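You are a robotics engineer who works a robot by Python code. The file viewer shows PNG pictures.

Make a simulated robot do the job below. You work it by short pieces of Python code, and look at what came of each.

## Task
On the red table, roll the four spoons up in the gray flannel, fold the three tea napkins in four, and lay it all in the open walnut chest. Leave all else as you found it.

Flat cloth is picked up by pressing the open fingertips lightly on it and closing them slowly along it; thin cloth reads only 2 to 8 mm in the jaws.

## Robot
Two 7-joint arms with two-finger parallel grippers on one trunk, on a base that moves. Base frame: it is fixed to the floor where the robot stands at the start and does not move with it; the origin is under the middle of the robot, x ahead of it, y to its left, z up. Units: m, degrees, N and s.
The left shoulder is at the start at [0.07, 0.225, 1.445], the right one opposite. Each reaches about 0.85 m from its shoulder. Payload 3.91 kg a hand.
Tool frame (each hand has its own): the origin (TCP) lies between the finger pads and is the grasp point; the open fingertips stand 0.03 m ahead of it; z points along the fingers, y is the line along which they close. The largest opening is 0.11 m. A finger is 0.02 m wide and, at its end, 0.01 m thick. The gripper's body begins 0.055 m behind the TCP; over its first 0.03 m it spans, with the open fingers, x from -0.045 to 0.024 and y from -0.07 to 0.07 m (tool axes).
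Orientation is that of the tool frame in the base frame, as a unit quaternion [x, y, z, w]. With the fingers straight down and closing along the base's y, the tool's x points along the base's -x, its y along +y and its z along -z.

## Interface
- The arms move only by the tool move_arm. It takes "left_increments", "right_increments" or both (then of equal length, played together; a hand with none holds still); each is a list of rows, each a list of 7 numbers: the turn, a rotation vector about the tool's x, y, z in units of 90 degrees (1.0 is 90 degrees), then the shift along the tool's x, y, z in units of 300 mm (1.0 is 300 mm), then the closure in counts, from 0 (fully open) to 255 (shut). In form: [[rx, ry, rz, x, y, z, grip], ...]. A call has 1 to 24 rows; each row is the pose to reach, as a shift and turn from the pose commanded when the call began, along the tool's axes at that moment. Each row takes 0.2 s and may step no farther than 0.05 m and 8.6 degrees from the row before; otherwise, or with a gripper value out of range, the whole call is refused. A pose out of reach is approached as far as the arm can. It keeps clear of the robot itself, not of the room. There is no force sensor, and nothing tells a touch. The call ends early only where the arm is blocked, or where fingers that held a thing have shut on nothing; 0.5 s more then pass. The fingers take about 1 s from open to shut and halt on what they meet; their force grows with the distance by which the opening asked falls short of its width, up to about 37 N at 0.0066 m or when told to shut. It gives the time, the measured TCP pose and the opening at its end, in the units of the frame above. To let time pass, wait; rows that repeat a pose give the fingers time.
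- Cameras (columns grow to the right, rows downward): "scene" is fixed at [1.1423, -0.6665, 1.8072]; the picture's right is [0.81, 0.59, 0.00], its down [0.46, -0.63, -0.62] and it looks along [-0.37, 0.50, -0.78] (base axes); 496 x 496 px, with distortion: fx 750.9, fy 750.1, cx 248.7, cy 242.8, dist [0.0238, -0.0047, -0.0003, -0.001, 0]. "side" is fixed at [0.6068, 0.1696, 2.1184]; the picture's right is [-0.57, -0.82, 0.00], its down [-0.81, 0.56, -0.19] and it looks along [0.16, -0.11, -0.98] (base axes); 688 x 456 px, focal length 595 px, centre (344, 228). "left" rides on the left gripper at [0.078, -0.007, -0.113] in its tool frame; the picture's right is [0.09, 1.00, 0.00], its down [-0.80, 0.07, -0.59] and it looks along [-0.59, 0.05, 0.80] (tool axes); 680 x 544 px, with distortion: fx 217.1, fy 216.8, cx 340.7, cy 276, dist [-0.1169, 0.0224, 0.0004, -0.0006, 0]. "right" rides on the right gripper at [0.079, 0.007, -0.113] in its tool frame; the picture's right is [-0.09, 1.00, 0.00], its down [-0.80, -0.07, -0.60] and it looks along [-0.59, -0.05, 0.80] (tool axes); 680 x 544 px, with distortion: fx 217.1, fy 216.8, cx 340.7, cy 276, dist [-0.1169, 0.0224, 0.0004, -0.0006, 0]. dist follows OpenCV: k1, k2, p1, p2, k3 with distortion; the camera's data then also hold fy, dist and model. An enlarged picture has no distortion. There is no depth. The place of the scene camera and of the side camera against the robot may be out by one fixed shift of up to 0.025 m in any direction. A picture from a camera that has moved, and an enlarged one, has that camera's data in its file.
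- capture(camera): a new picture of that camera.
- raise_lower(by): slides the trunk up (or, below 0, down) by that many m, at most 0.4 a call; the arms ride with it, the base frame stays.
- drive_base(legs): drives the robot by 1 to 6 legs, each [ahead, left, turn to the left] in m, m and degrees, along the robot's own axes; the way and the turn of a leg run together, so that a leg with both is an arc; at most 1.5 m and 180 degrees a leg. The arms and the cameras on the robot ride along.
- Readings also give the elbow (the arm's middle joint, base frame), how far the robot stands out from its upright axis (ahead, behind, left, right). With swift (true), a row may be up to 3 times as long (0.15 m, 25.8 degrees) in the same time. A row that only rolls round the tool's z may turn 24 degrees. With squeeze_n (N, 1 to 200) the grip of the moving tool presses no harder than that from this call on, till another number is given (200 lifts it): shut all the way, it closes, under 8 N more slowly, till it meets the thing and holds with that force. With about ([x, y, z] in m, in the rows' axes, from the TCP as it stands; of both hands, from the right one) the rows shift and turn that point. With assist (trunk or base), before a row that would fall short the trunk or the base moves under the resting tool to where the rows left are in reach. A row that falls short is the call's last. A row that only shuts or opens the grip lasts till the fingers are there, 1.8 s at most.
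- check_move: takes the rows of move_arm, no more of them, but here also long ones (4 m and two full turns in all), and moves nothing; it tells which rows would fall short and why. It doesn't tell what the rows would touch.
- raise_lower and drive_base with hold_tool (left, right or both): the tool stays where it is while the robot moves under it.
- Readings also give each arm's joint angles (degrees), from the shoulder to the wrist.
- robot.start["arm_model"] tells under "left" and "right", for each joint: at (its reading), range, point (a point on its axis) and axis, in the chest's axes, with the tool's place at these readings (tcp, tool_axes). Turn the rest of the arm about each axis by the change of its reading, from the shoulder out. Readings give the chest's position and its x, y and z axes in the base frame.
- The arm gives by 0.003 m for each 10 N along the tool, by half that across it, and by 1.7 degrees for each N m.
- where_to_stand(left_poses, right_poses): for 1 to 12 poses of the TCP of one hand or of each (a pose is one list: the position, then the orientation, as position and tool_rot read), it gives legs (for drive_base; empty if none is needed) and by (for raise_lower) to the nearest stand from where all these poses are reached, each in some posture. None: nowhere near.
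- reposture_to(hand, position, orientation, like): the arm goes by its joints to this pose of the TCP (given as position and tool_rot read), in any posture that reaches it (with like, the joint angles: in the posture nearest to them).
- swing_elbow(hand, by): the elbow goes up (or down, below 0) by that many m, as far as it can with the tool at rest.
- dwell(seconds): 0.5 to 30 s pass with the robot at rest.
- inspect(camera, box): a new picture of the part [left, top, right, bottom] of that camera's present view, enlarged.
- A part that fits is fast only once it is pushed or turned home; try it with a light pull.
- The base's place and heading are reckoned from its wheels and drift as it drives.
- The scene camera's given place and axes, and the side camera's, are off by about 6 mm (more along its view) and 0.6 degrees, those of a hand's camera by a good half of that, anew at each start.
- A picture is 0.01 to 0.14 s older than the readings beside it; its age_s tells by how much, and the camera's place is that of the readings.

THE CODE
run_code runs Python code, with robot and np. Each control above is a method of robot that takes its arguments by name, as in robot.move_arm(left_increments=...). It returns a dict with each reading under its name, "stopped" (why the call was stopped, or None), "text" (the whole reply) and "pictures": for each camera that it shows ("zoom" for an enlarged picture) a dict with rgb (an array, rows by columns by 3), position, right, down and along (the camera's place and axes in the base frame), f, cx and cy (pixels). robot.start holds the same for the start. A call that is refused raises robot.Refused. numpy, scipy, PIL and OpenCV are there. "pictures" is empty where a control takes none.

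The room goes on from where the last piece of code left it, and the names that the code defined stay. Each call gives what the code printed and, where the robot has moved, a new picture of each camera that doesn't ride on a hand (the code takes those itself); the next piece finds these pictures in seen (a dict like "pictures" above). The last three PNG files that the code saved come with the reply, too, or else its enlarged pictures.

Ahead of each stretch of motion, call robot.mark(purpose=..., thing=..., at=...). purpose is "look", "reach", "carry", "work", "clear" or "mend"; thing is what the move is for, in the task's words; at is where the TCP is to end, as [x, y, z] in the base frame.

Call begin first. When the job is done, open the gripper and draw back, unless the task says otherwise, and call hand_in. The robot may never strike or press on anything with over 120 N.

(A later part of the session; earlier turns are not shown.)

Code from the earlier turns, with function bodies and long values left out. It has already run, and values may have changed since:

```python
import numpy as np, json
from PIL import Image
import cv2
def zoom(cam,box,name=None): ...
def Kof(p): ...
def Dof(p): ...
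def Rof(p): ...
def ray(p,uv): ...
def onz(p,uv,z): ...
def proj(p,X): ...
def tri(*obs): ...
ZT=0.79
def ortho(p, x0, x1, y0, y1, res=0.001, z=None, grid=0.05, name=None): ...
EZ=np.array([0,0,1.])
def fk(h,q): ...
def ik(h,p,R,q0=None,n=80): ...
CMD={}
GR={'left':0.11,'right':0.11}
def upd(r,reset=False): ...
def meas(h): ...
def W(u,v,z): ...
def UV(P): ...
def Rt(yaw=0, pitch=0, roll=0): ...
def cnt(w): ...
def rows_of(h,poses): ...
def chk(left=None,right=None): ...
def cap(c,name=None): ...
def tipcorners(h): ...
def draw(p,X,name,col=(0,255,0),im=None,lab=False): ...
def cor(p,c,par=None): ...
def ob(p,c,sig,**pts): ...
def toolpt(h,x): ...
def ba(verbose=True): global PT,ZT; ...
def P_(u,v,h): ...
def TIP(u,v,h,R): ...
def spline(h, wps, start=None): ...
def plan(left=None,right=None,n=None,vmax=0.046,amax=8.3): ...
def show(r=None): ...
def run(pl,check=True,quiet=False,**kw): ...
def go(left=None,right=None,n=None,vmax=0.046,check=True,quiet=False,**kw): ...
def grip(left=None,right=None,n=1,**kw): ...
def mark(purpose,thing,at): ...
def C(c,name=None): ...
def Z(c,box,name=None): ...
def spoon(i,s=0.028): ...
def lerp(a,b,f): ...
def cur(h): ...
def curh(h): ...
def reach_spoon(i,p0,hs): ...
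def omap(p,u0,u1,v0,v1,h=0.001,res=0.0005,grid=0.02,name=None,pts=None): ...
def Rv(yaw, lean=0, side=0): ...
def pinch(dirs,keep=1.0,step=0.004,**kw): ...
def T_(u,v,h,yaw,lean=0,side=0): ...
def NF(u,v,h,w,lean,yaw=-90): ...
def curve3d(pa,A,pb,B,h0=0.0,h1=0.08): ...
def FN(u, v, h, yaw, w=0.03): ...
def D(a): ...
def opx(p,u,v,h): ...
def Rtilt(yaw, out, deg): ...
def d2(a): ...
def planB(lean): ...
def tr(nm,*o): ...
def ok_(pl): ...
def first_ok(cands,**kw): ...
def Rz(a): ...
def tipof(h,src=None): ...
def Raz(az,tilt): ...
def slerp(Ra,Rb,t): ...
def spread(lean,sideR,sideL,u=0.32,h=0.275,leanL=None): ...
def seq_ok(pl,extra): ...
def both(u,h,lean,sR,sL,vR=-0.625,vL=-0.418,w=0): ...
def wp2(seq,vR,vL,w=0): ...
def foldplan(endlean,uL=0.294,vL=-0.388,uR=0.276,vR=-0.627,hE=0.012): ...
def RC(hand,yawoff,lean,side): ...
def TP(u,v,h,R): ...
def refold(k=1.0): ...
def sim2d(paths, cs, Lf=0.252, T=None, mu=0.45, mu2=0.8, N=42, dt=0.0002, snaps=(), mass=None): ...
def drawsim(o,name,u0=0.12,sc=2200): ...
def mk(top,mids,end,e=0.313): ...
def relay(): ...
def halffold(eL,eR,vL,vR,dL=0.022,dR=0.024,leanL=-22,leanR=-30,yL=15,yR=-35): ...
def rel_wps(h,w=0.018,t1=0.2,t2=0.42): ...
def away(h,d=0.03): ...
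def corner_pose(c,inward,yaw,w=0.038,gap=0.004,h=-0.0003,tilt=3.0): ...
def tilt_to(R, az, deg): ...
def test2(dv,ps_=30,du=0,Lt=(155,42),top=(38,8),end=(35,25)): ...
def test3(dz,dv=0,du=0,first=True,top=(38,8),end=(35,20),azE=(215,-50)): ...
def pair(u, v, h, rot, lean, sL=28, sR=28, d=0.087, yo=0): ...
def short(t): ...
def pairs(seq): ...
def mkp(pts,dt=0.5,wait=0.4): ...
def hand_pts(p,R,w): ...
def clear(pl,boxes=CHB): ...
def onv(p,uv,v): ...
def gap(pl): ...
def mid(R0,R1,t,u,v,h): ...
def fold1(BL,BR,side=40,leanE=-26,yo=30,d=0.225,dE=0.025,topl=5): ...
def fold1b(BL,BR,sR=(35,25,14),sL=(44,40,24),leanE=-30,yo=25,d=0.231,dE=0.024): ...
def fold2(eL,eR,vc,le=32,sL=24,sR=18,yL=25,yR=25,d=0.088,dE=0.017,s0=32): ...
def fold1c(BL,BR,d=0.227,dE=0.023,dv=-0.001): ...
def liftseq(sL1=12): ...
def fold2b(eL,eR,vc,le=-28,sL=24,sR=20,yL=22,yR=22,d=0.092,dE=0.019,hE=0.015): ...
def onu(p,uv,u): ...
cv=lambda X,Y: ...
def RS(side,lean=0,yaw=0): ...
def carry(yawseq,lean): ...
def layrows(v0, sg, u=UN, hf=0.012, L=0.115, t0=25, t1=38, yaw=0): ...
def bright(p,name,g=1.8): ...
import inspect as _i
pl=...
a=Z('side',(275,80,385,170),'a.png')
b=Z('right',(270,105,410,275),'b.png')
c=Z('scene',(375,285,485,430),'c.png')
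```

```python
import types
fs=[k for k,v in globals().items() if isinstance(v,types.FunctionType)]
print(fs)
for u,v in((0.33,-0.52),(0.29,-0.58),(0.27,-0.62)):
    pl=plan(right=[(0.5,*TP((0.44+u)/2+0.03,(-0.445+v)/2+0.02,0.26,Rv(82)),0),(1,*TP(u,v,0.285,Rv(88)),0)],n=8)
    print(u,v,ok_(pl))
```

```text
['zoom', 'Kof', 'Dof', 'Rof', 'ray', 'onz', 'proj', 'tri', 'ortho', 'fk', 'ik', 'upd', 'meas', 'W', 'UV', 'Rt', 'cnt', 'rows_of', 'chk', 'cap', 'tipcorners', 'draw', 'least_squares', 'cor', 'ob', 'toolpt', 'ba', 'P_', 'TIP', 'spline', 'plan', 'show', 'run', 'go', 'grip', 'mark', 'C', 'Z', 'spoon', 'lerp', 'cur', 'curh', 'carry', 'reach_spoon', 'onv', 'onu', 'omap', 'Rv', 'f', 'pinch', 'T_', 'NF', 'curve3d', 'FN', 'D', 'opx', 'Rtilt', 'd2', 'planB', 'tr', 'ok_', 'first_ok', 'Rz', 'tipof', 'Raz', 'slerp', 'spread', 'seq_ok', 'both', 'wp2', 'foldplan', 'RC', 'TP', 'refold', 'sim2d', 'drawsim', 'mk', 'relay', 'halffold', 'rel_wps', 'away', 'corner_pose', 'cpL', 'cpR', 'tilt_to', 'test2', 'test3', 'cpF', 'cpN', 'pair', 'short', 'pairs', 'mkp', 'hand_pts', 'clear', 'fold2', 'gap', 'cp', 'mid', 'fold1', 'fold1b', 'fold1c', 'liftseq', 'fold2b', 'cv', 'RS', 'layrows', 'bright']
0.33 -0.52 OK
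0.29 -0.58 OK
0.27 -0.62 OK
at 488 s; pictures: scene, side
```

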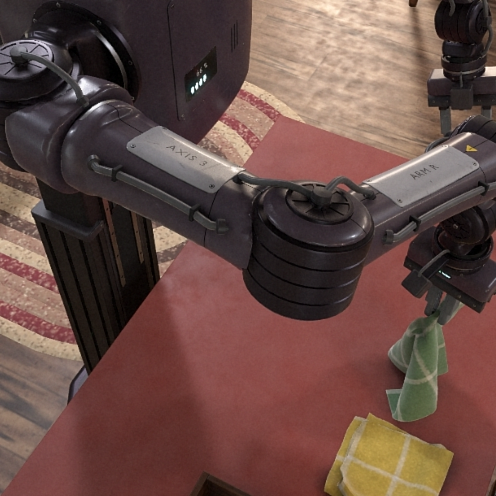

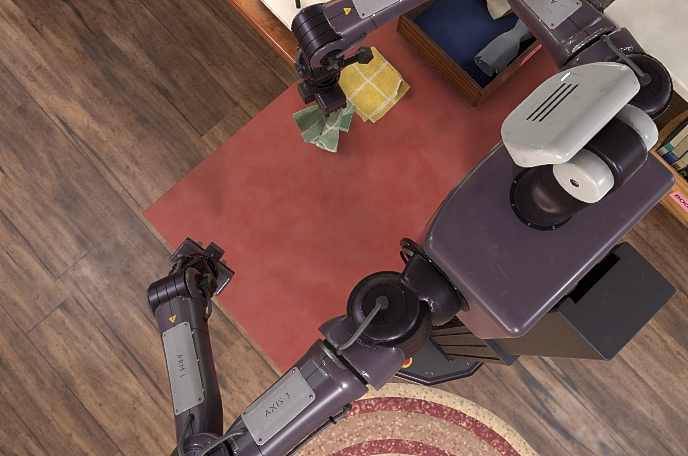

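```python
pl=plan(right=[(0.5,*TP(0.395,-0.465,0.262,Rv(82)),0),(1,*TP(0.29,-0.58,0.285,Rv(88)),0)],n=9)
print(ok_(pl))
mark('mend','green tea napkin',pl['right'][-1][0])
run(pl)
a=C('right','a.png'); b=Z('right',(250,110,430,290),'b.png')
```

```text
OK
rows 9 t 490.7
  left uv [ 0.3614 -0.0648] tip h 0.1304 err [-1.1 -0.2  0.2] w 0.0498 q [70.4, 91.9, -100.1, 115.2, -42.1, -7.8, 25.6]
  right uv [ 0.2884 -0.5818] tip h 0.2847 err [-1.3 -2.  -0.3] w 0.0095 q [120.2, 42.8, -113.1, 138.1, -72.6, 13.1, 94.6]
at 491 s; pictures: scene, side, a.png, b.png
```

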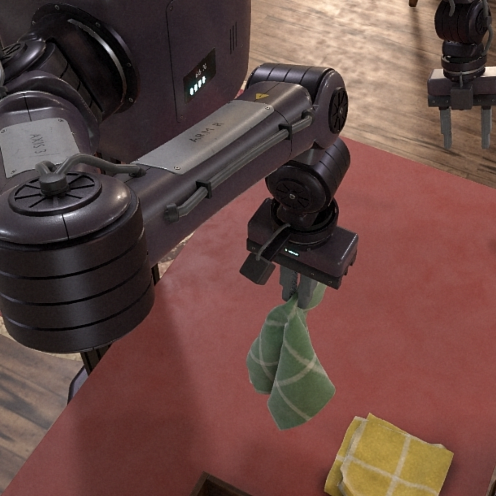

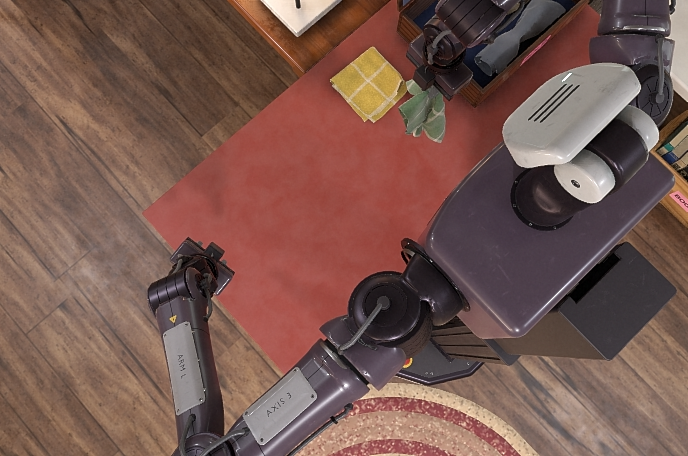

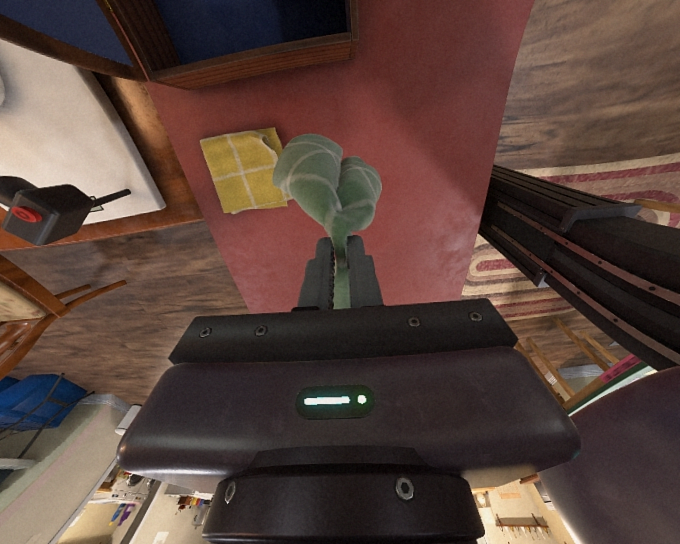

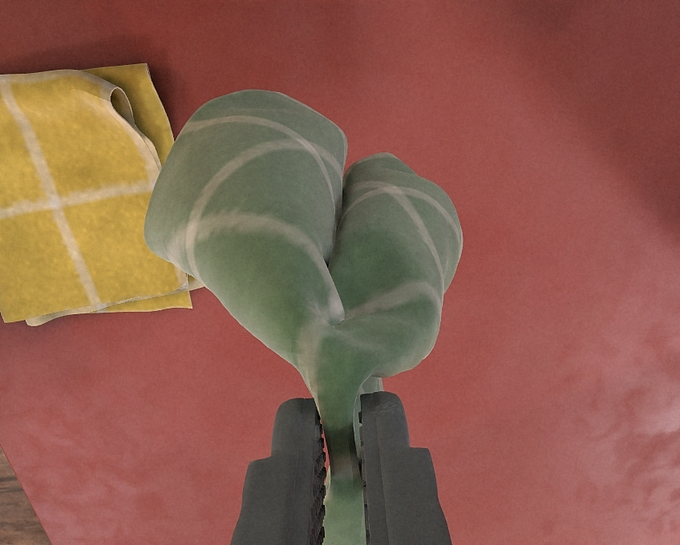

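```python
a=Z('scene',(210,265,380,435),'a.png'); c=Z('side',(380,65,470,155),'c.png'); d=C('left','d.png')
```

```text
at 493 s; pictures: a.png, c.png, d.png
```

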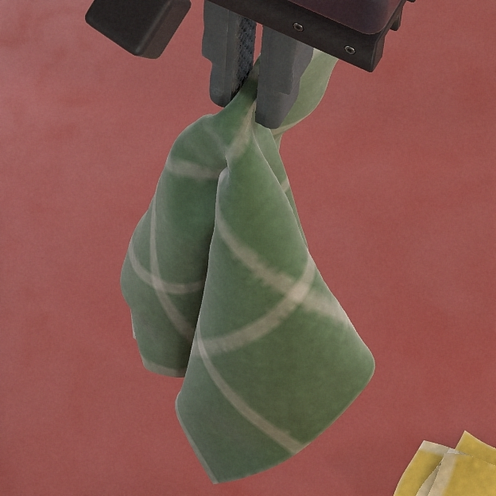

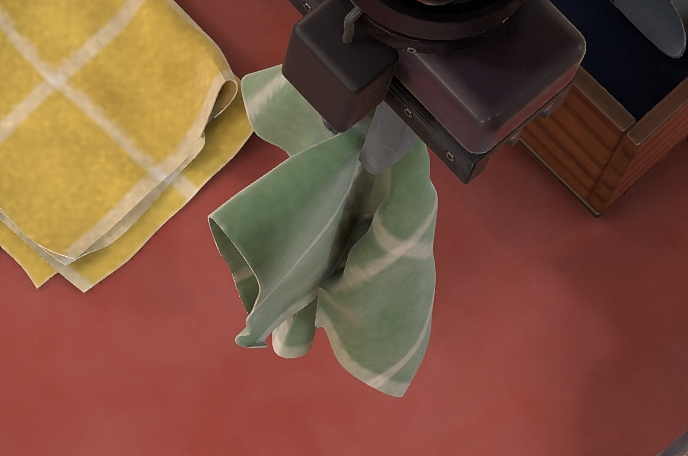

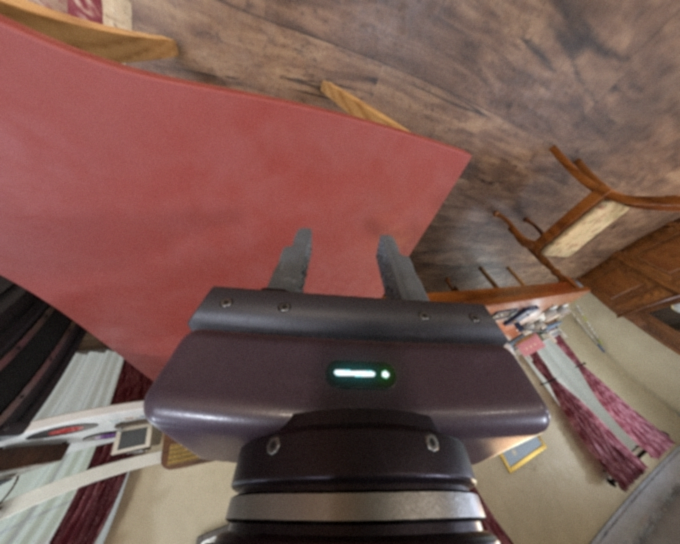

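```python
pl=plan(right=[(0.28,*TP(0.275,-0.575,0.215,Rv(86)),0),(0.52,*TP(0.28,-0.525,0.165,Rv(84,0,-5)),0),(0.76,*TP(0.295,-0.455,0.125,Rv(82,0,-8)),0),(1,*TP(0.31,-0.385,0.10,Rv(80,0,-8)),0)],n=13)
print(ok_(pl),clear(pl))
mark('mend','green tea napkin',pl['right'][-1][0])
run(pl)
a=C('right','a.png'); b=Z('side',(290,90,450,250),'b.png')
```

```text
OK {}
rows 13 t 495.7
  left uv [ 0.3613 -0.0647] tip h 0.1303 err [-1.2 -0.1  0.1] w 0.0498 q [70.5, 92.0, -99.9, 115.6, -42.3, -8.1, 25.9]
  right uv [ 0.3086 -0.3812] tip h 0.1000 err [-1.3 -0.5 -0.1] w 0.0095 q [88.7, -10.4, -118.7, 89.3, -69.5, 0.2, 109.7]
at 496 s; pictures: scene, side, a.png, b.png
```

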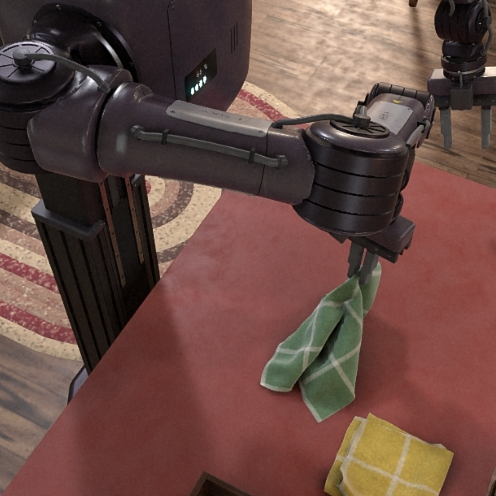

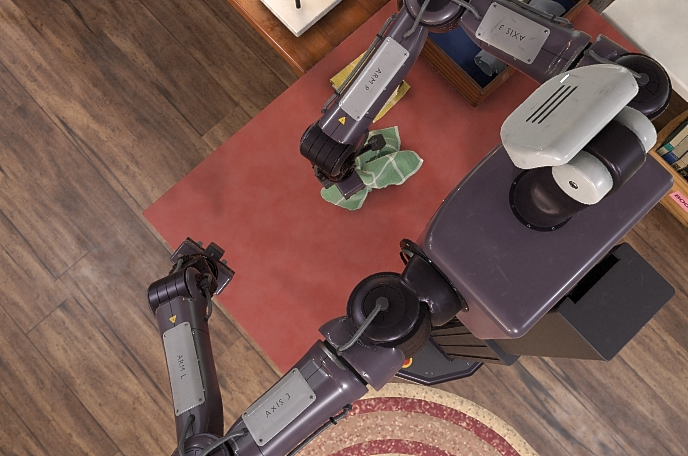

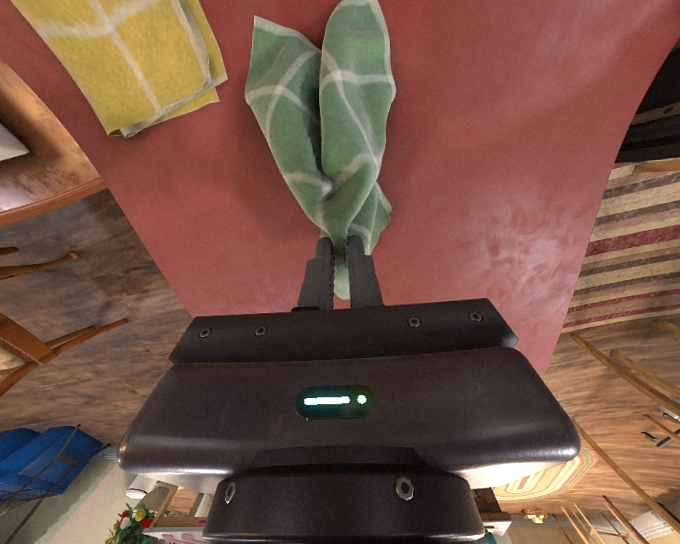

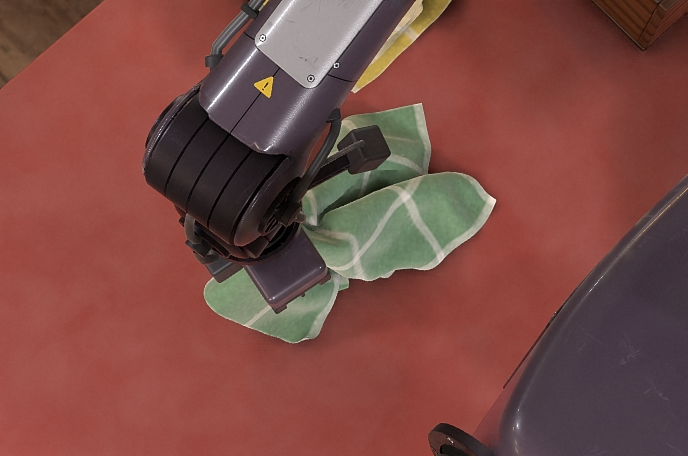

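```python
pl=plan(right=[(0.5,*TP(0.35,-0.325,0.062,Rv(72,6,6)),0),(1,*TP(0.392,-0.278,0.035,Rv(62,12,14)),0)],n=6)
pl['left']=[(*CMD['left'],GR['left'])]*len(pl['right'])
print(gap(pl)); del pl['left']
print(ok_(pl))
mark('mend','green tea napkin',pl['right'][-1][0])
run(pl)
a=C('right','a.png'); b=Z('side',(250,110,430,290),'b.png')
```

```text
[0.193 0.177 0.163 0.151 0.142 0.139]
OK
rows 6 t 497.5
  left uv [ 0.3614 -0.0649] tip h 0.1303 err [-1.1 -0.3  0.1] w 0.0498 q [70.4, 92.0, -100.0, 115.6, -42.2, -8.1, 25.8]
  right uv [ 0.385  -0.2865] tip h 0.0349 err [-0.8 -1.4 -0.1] w 0.0095 q [74.7, -9.1, -119.3, 72.4, -44.0, -16.9, 106.9]
at 497 s; pictures: scene, side, a.png, b.png
```

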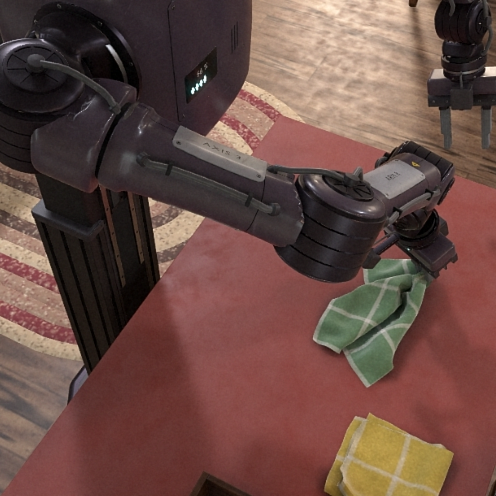

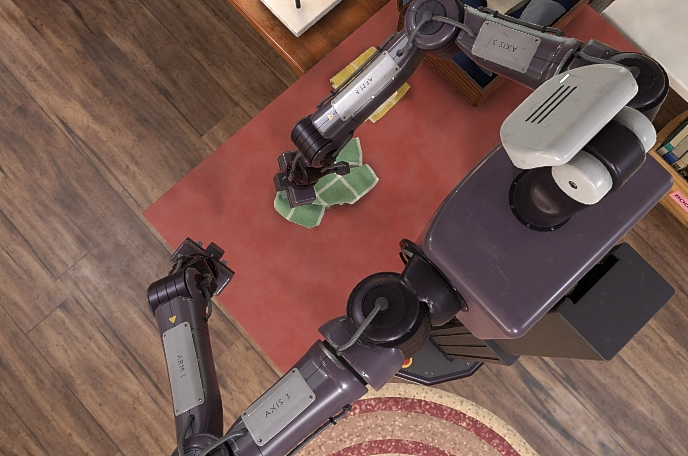

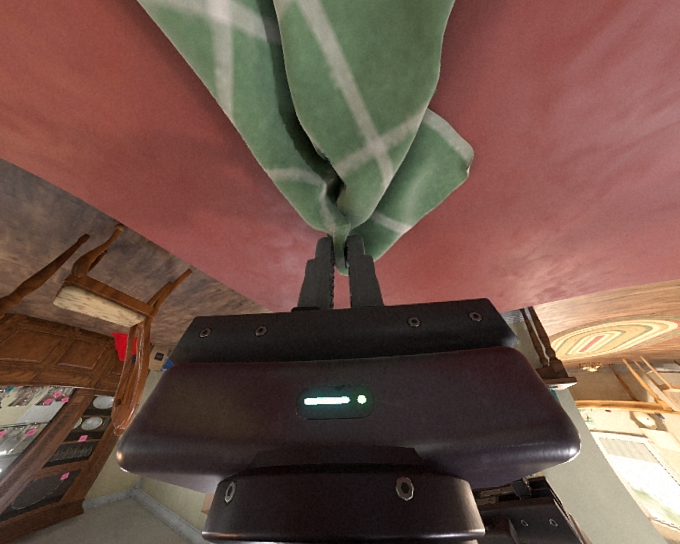

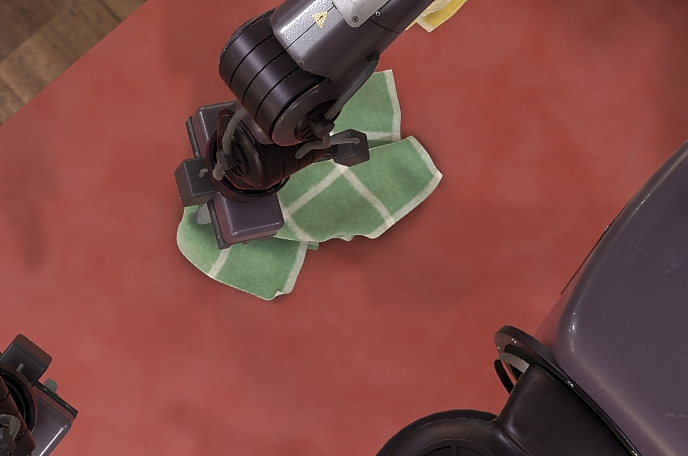

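```python
b=Z('side',(265,130,395,240),'b.png'); a=Z('scene',(300,240,450,395),'a.png')
_=omap(b,0.2,0.46,-0.54,-0.2,h=0.003,res=0.0004,name='o.png')
```

```text
at 497 s; pictures: b.png, a.png, o.png
```

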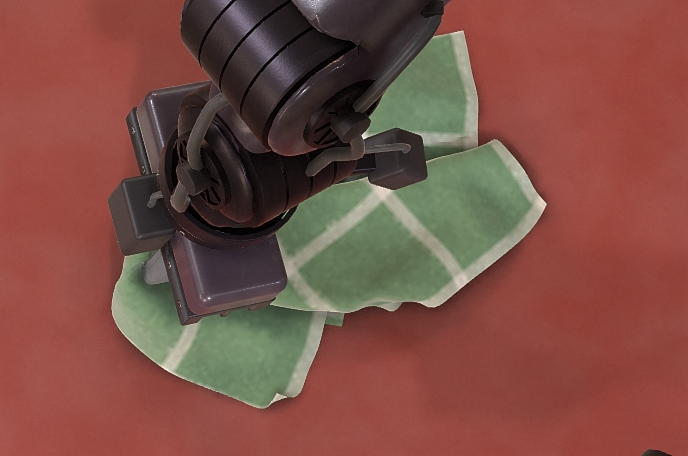

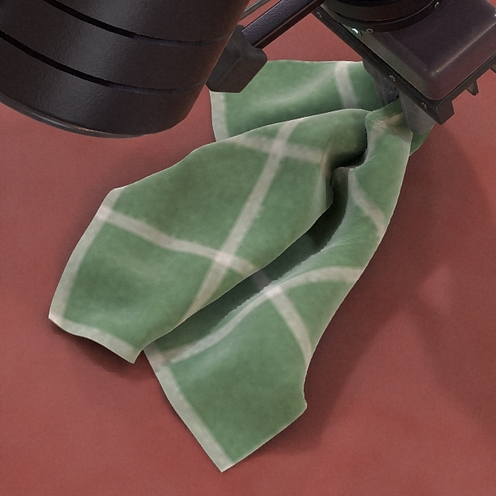

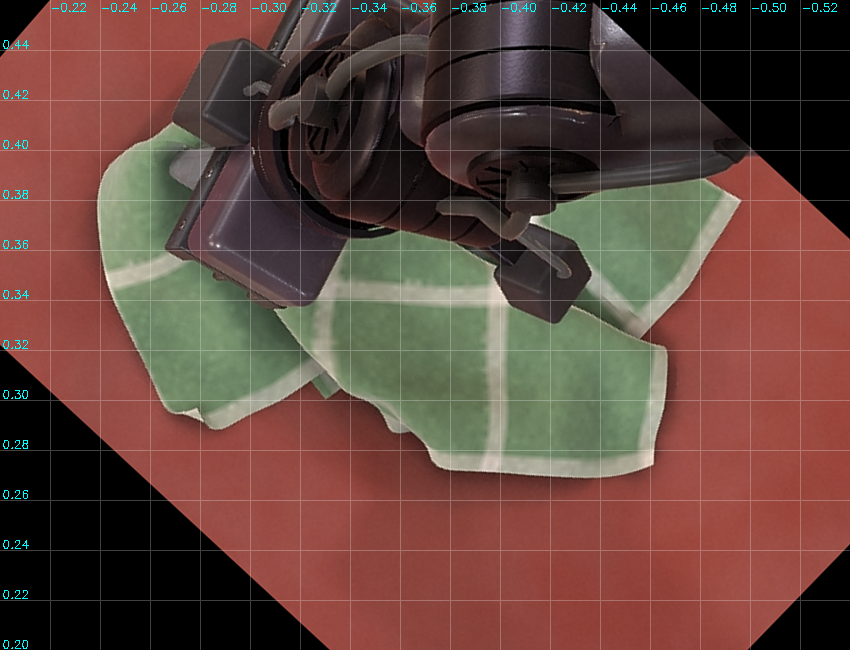

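```python
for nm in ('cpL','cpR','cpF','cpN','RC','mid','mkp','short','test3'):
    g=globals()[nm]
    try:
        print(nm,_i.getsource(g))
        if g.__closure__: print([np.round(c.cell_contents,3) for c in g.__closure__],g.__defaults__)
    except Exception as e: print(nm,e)
tr('N',(b,(546,204)),(a,(49,317)))
tr('A',(b,(463,31)),(a,(222,471)))
tr('Nedge',(b,(496,140)),(a,(134,362)))
tr('Nhem',(b,(433,307)),(a,(114,188)))
z1=Z('side',(290,195,345,240),'z1.png')
z2=Z('right',(380,80,500,220),'z2.png')
```

```text
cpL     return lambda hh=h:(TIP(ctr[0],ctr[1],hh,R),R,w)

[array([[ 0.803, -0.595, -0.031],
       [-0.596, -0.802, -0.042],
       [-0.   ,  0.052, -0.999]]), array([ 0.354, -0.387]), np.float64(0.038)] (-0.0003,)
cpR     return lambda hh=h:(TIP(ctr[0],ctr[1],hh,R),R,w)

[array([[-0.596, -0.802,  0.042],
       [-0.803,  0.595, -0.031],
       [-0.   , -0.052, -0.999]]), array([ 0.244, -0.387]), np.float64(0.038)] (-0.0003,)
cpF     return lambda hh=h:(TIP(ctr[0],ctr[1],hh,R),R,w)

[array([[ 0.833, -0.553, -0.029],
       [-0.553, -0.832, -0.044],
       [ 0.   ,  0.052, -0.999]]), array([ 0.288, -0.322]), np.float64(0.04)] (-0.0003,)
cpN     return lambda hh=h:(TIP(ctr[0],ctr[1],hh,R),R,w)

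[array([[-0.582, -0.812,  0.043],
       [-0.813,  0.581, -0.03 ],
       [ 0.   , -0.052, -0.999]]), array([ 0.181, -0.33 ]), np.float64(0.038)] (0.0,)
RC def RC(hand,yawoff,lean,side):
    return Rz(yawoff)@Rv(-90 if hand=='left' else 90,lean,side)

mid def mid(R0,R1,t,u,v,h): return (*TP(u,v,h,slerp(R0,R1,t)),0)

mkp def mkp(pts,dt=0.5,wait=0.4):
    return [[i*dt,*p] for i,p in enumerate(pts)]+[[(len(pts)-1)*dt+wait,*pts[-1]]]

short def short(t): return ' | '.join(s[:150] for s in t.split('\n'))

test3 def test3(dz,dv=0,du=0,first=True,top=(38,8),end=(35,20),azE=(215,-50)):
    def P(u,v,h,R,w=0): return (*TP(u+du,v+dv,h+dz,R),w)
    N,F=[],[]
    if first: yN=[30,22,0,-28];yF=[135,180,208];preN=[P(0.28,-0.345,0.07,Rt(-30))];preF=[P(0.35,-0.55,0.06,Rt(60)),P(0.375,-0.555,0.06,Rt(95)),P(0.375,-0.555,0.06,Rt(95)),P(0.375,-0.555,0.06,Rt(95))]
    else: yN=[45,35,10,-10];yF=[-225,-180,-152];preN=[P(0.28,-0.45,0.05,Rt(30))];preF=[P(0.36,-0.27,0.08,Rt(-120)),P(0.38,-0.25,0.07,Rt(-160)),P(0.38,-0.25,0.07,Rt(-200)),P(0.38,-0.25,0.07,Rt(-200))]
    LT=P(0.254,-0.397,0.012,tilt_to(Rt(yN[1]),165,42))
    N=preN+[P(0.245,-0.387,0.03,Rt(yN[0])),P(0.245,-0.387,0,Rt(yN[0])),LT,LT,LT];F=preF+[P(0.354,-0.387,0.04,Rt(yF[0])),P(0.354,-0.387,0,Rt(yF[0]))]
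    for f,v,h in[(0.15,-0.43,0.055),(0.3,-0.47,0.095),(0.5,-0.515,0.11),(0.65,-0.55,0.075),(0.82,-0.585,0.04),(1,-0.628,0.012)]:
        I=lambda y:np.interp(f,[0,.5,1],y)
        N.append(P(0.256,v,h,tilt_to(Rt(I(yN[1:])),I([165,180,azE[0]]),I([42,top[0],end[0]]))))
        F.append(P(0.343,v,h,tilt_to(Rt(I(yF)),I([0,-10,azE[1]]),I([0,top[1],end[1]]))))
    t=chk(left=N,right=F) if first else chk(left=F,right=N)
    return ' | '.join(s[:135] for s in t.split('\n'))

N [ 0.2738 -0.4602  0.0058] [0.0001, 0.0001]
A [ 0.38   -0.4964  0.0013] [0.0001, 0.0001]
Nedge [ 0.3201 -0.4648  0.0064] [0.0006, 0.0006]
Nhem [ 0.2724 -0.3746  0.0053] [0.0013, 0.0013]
at 497 s; pictures: z1.png, z2.png
```

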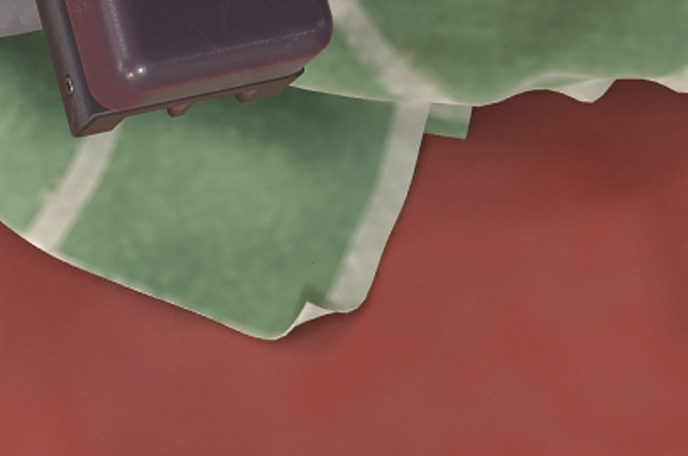

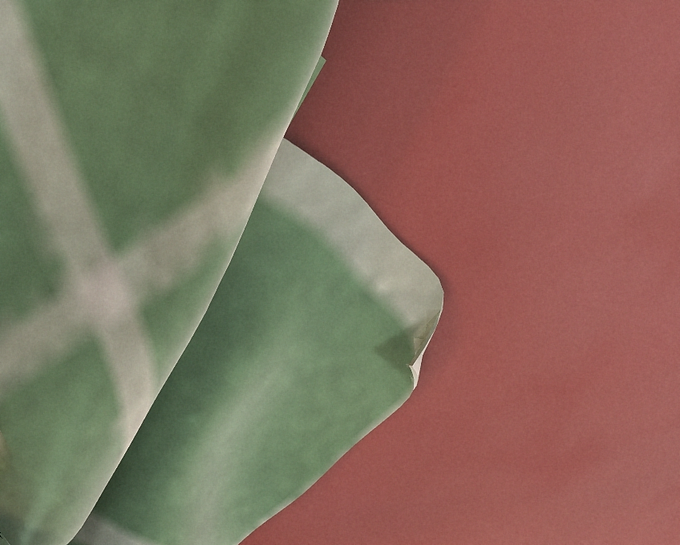

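```python
cL=corner_pose((0.290,-0.275),-15,-105,w=0.038,gap=0.004,h=-0.0003)
cR=corner_pose((0.2738,-0.4602),43,133,w=0.038,gap=0.003,h=-0.0003)
pR,RR=CMD['right'];pL_,RL_=CMD['left']
r=[(0.12,pR+EZ*0.001,RR,0.02),(0.3,pR-RR[:,2]*0.04+EZ*0.005,RR,0.03),(0.65,*TP(0.325,-0.40,0.085,Rv(100,4,6)),0.038),(1,*cR(0.045))]
l=[(0.25,pL_,RL_,GR['left']),(0.65,*TP(0.33,-0.17,0.10,slerp(RL_,cL()[1],0.55)),0.042),(1,*cL(0.045))]
pl=plan(left=l,right=r,n=15)
print(len(pl['left']),ok_(pl),gap(pl))
print(gap({'left':[cL()],'right':[cR()]}), seq_ok(pl,{'left':[cL()],'right':[cR()]}))
```

```text
18 OK [0.139 0.139 0.137 0.135 0.134 0.134 0.137 0.144 0.153 0.164 0.154 0.138
 0.119 0.099 0.08  0.064 0.052 0.045]
[0.045] every row is in reach
at 497 s; pictures: scene, side
```

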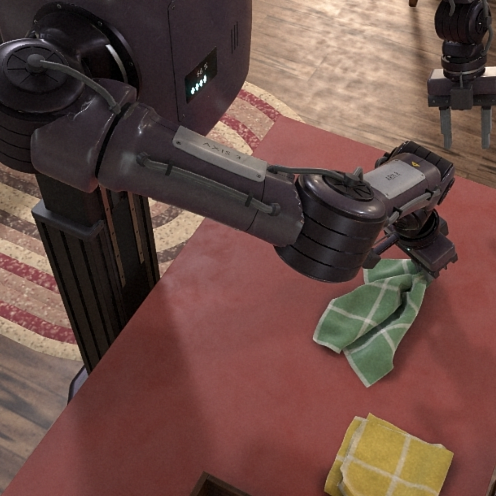

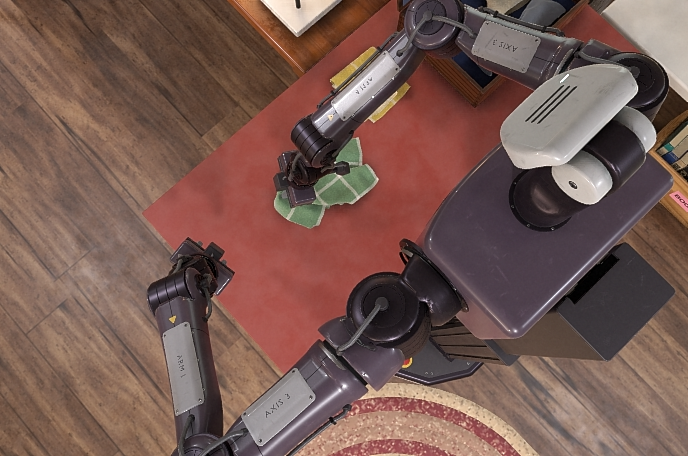

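```python
mark('mend','green tea napkin',pl['right'][-1][0])
run(pl)
a=Z('left',(230,90,470,300),'a.png'); b=Z('right',(230,90,470,300),'b.png')
```

```text
rows 18 t 502.9
  left uv [ 0.3015 -0.2789] tip h 0.0456 err [-1.4 -0.7  0.6] w 0.0377 q [64.3, 47.1, -104.6, 113.3, -62.2, -31.3, 45.8]
  right uv [ 0.2832 -0.4507] tip h 0.0447 err [-1.1 -0.5 -0.3] w 0.0365 q [86.2, 5.2, -129.7, 105.1, -49.7, -16.0, 53.0]
at 503 s; pictures: scene, side, a.png, b.png
```

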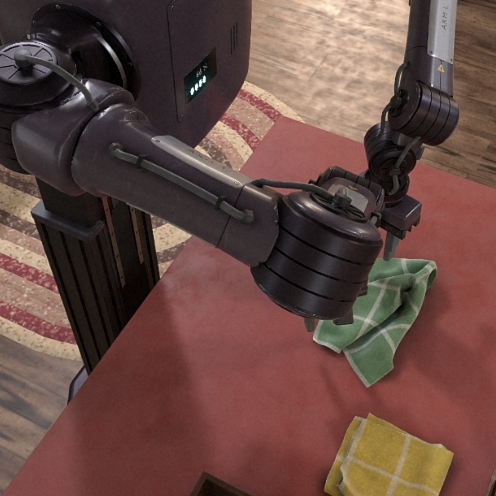

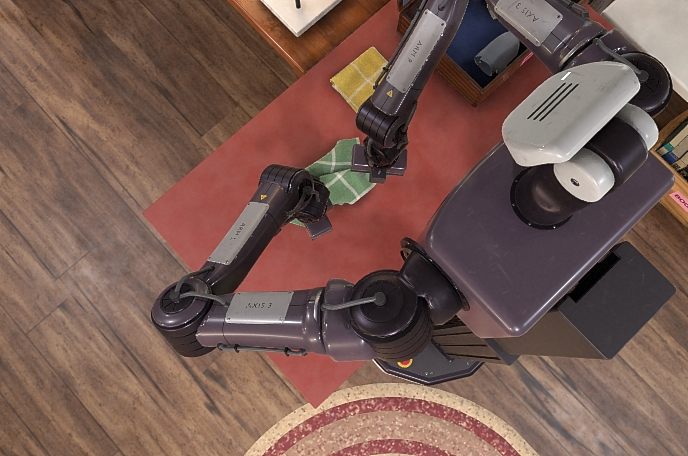

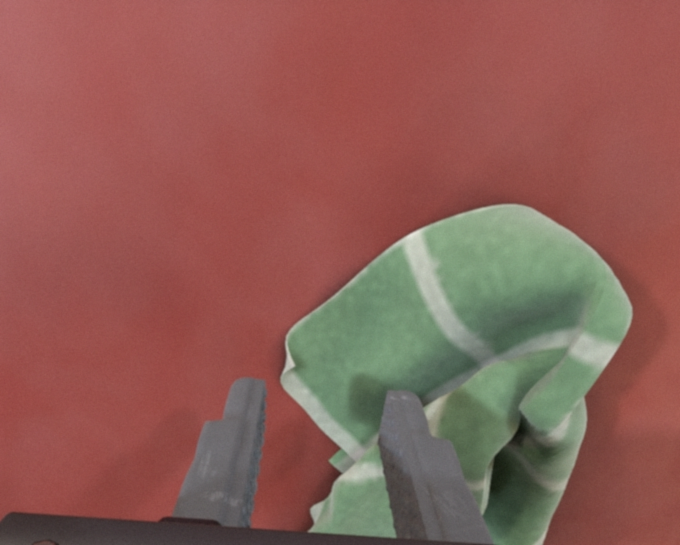

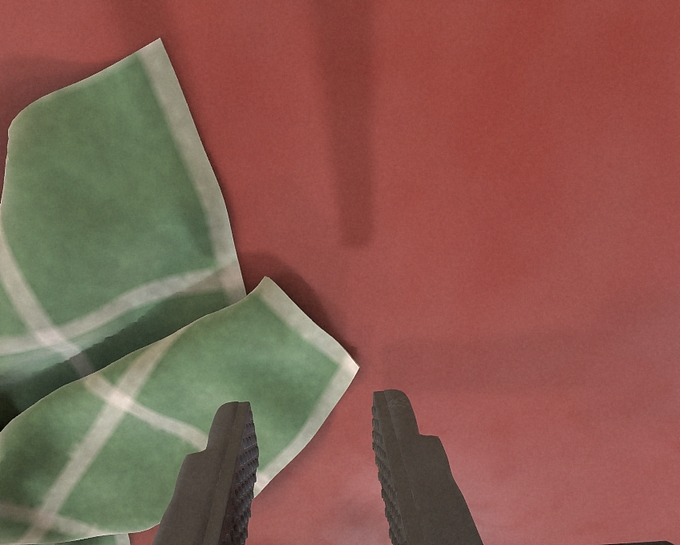

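```python
def foot(pose):
    p,R,w=pose;o=[]
    for s in(1,-1):
        o.append([p+R@np.array([x,s*(w/2+y),0.03]) for x,y in((-.01,0),(.01,0),(.01,.01),(-.01,.01))])
    return o
def over(p,pose,name):
    im=p['rgb'].copy()
    for q in foot(pose):
        pts=np.array([np.ravel(proj(p,x)) for x in q]).round().astype(np.int32);cv2.polylines(im,[pts],True,(255,0,255),1)
    Image.fromarray(im).save(name)
print(UV(onz(b,(359,368),ZT+0.0055)),UV(onz(a,(281,380),ZT+0.003)),UV(onz(a,(286,337),ZT+0.003)))
cL=corner_pose((0.290,-0.275),-15,-105,w=0.038,gap=0.004,h=-0.0003)
cR=corner_pose((0.2738,-0.4602),43,133,w=0.032,gap=0.003,h=-0.0001)
over(a,cL(),'a.png');over(b,cR(),'b.png')
```

```text
[ 0.2742 -0.4605  0.8054] [ 0.2887 -0.2841  0.8029] [ 0.2943 -0.267   0.8029]
at 503 s; pictures: a.png, b.png
```

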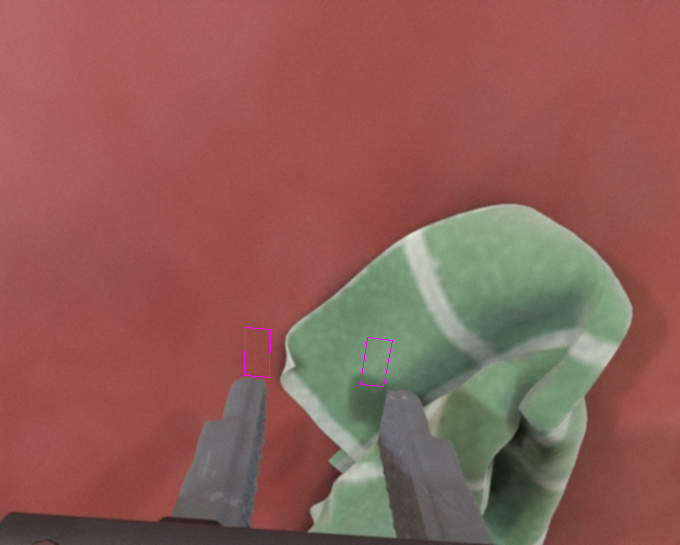

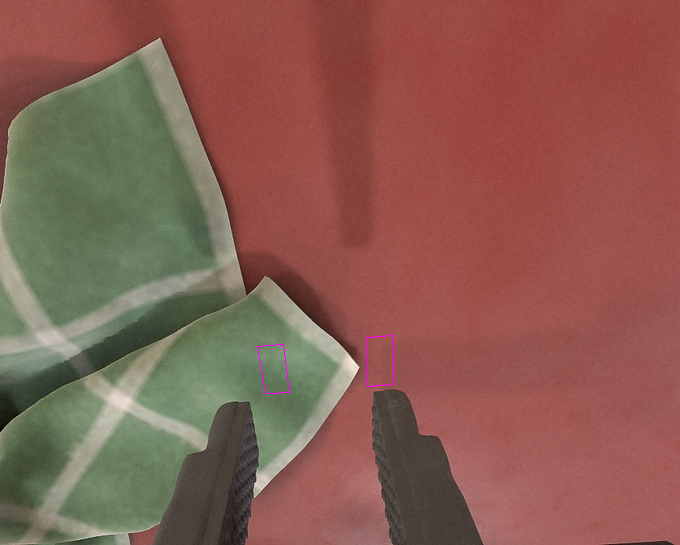

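```python
cL=corner_pose((0.2905,-0.276),-17,-107,w=0.032,gap=0.004,h=-0.0003)
mark('mend','green tea napkin',cR()[0])
run({'left':[cL(0.022),cL(0.006),cL()],'right':[cR(0.022),cR(0.006),cR()]})
pinch({'left':D(-17),'right':D(43)},keep=0.9)
a=Z('left',(250,130,450,300),'a.png'); b=Z('right',(250,130,450,300),'b.png')
```

```text
rows 3 t 503.7
  left uv [ 0.2994 -0.2792] tip h 0.0013 err [-1.  -0.3  1.6] w 0.0318 q [60.4, 44.7, -107.3, 106.6, -54.3, -32.4, 37.7]
  right uv [ 0.2813 -0.4535] tip h 0.0011 err [-0.7 -1.2  1.2] w 0.0318 q [76.3, 7.5, -127.6, 97.9, -50.2, -20.7, 44.8]
rows 8 t 505.9
  left uv [ 0.3111 -0.283 ] tip h 0.0010 err [-1.4 -0.5  1.3] w 0.002 q [60.7, 43.4, -106.5, 104.5, -55.2, -31.1, 37.5]
  right uv [ 0.2905 -0.4443] tip h 0.0011 err [-0.8 -0.6  1.2] w 0.0018 q [76.2, 6.5, -126.8, 95.8, -50.3, -19.7, 44.1]
at 506 s; pictures: scene, side, a.png, b.png
```

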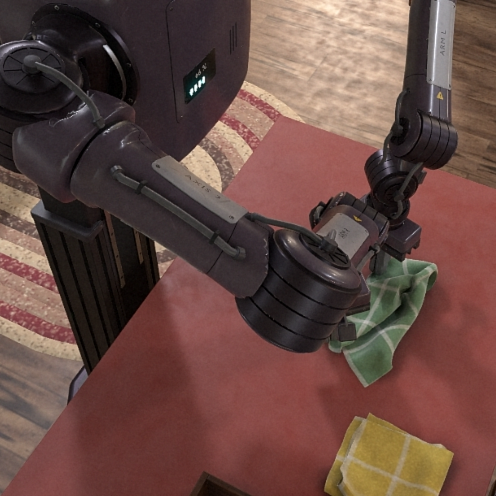

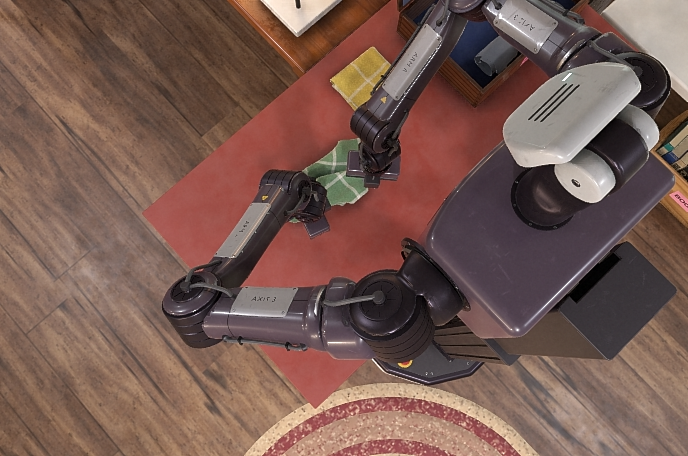

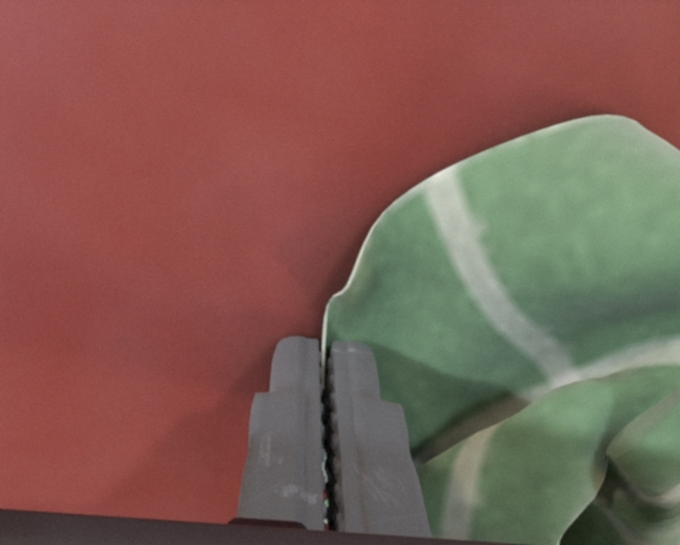

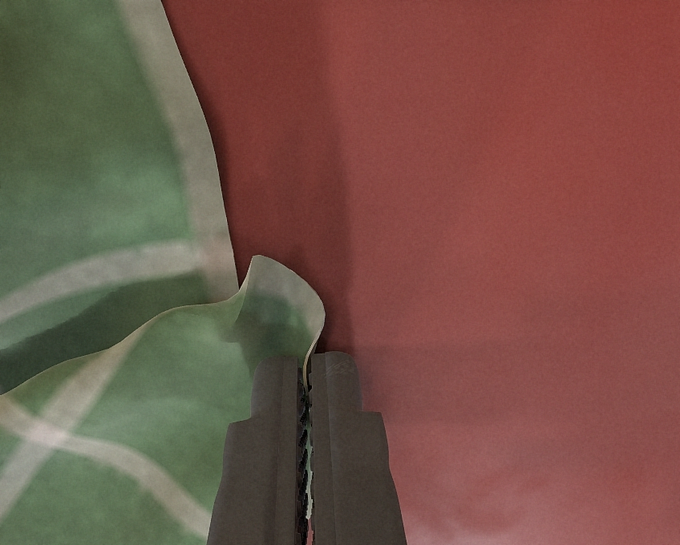

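```python
VC=-0.415
def two(u,h,ln,d=0.228,sL=12,sR=14,yL=0,yR=0,vc=None):
    vc=VC if vc is None else vc
    return (*TP(u,vc+d/2,h,RC('left',yL,ln,-sL)),0),(*TP(u,vc-d/2,h,RC('right',yR,ln,sR)),0)
print(tipof('left'),tipof('right'))
for sL,sR in((12,14),(10,25),(20,20),(28,28)):
    seq=[(0.25,two(0.305,0.065,0,0.178,3,3,-14,36,-0.372)),(0.6,two(0.325,0.185,12,0.21,sL*0.7,sR*0.7,-6,15,-0.395)),(1,two(0.345,0.295,26,0.228,sL,sR))]
    pl=plan(**pairs(seq),n=13)
    ex=[two(*x,0.228,sL,sR) for x in((0.33,0.24,27),(0.29,0.2,23),(0.25,0.158,18),(0.215,0.118,13))]
    ex+=[two(0.24,0.076,-3,0.228,sL,sR,8,-8),two(0.27,0.046,-16,0.228,sL,sR*0.7,16,-16),two(0.315,0.012,-28,0.228,sL*0.5,4,25,-20)]
    print(sL,sR,len(pl['left']),short(seq_ok(pl,{'left':[e[0] for e in ex],'right':[e[1] for e in ex]})),gap(pl).min())
```

```text
[ 0.314  -0.2832 -0.0003] [ 0.2925 -0.4427 -0.0001]
12 14 13 left hand would fall short: row 12, 13, 14, 15, 16, 17 (row 12: joint 4, 5 at its end (1 is at the shoulder); short by 0.013 m and 2.0 degrees; anothe 0.038
10 25 13 left hand would fall short: row 12, 13, 14, 15, 16 (row 12: joint 4, 5 at its end (1 is at the shoulder); short by 0.013 m and 2.0 degrees; another po | right hand would fall short: row 13 (row 13: joint 4 at its end (1 is at the shoulder); short by 0.009 m and 2.0 degrees; another posture of the arm r 0.038
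20 20 13 left hand would fall short: row 12, 13, 14, 15, 16 (row 12: joint 4 at its end (1 is at the shoulder); short by 0.017 m and 3.0 degrees; another postu 0.037
28 28 13 left hand would fall short: row 12 (row 12: joint 4 at its end (1 is at the shoulder); short by 0.009 m and 1.0 degrees; another posture of the arm re | right hand would fall short: row 13 (row 13: joint 4 at its end (1 is at the shoulder); short by 0.009 m and 2.0 degrees; another posture of the arm r 0.037
at 506 s; pictures: scene, side
```

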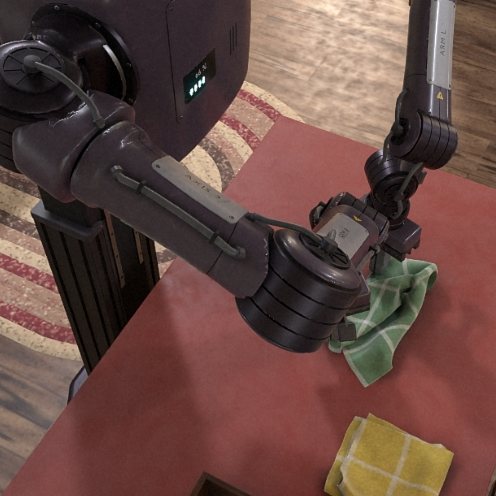

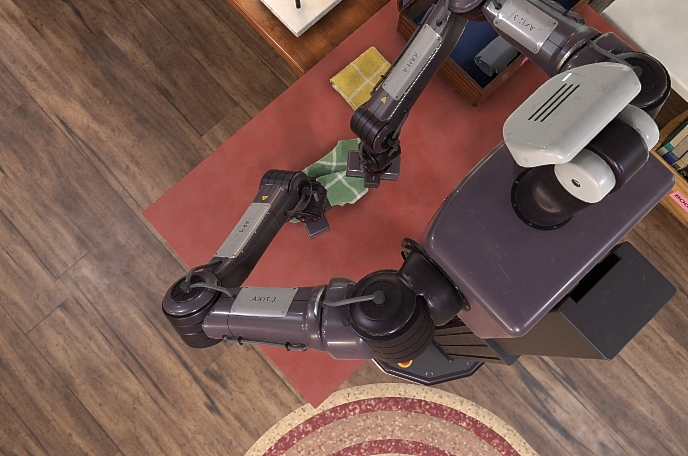

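```python
VC=-0.368
for sL,sR,u0,l0 in((12,14,0.43,15),(18,18,0.42,15),(22,14,0.41,12)):
    seq=[(0.25,two(0.315,0.065,0,0.178,3,3,-14,36,-0.365)),(0.6,two(0.365,0.185,l0*0.6,0.21,sL*0.7,sR*0.7,-6,15,-0.367)),(1,two(u0,0.295,l0,0.228,sL,sR))]
    pl=plan(**pairs(seq),n=13)
    ex=[two(u0+x[0],*x[1:],0.228,sL,sR) for x in((-0.025,0.24,l0),(-0.068,0.2,l0-2),(-0.108,0.158,l0-5),(-0.136,0.118,5))]
    ex+=[two(u0-0.115,0.076,-10,0.228,sL,sR,8,-8),two(u0-0.085,0.046,-21,0.228,sL,sR*0.7,16,-16),two(u0-0.035,0.012,-28,0.228,sL*0.5,4,25,-20)]
    print(sL,sR,len(pl['left']),short(seq_ok(pl,{'left':[e[0] for e in ex],'right':[e[1] for e in ex]})),gap(pl).min())
```

```text
12 14 13 every row is in reach 0.038
18 18 13 every row is in reach 0.037
22 14 13 every row is in reach 0.037
at 506 s; pictures: scene, side
```

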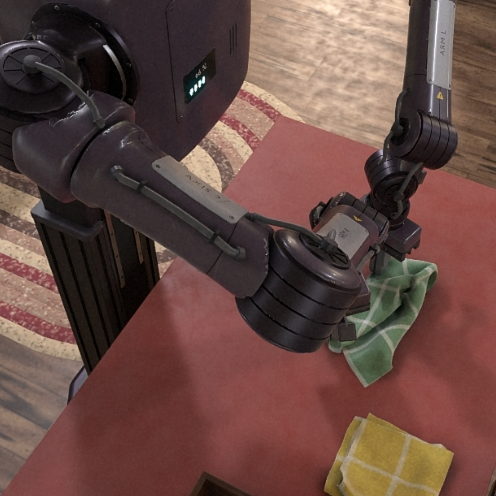

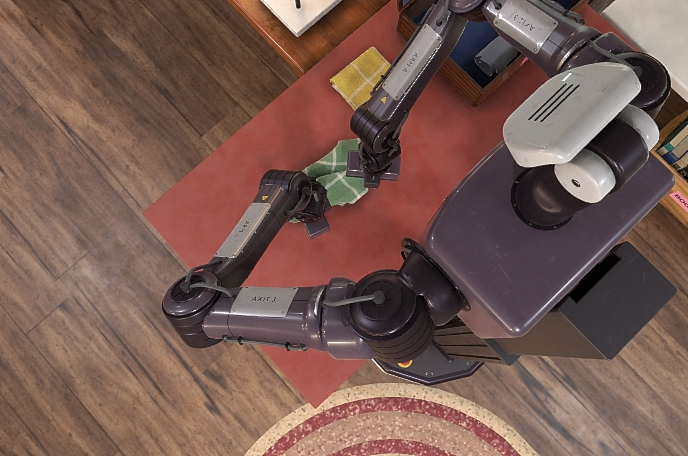

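```python
sL,sR,u0,l0=18,18,0.42,15
seq=[(0.25,two(0.315,0.065,0,0.178,3,3,-14,36,-0.365)),(0.6,two(0.365,0.185,l0*0.6,0.208,sL*0.7,sR*0.7,-6,15,-0.367)),(1,two(u0,0.29,l0,0.226,sL,sR))]
pl=plan(**pairs(seq),n=14)
mark('mend','green tea napkin',pl['right'][-1][0])
run(pl)
a=C('left','a.png'); b=C('right','b.png'); c=Z('scene',(316,200,496,430),'c.png')
```

```text
rows 14 t 509.3
  left uv [ 0.4116 -0.2463] tip h 0.2905 err [-0.9 -0.7  0.5] w 0.002 q [85.7, 69.3, -81.7, 124.3, -71.2, -0.3, 52.4]
  right uv [ 0.4117 -0.4907] tip h 0.2903 err [-0.8 -0.6  0.3] w 0.0015 q [103.4, 40.7, -101.8, 121.0, -61.7, -4.3, 77.8]
at 510 s; pictures: scene, side, a.png, b.png, c.png
```

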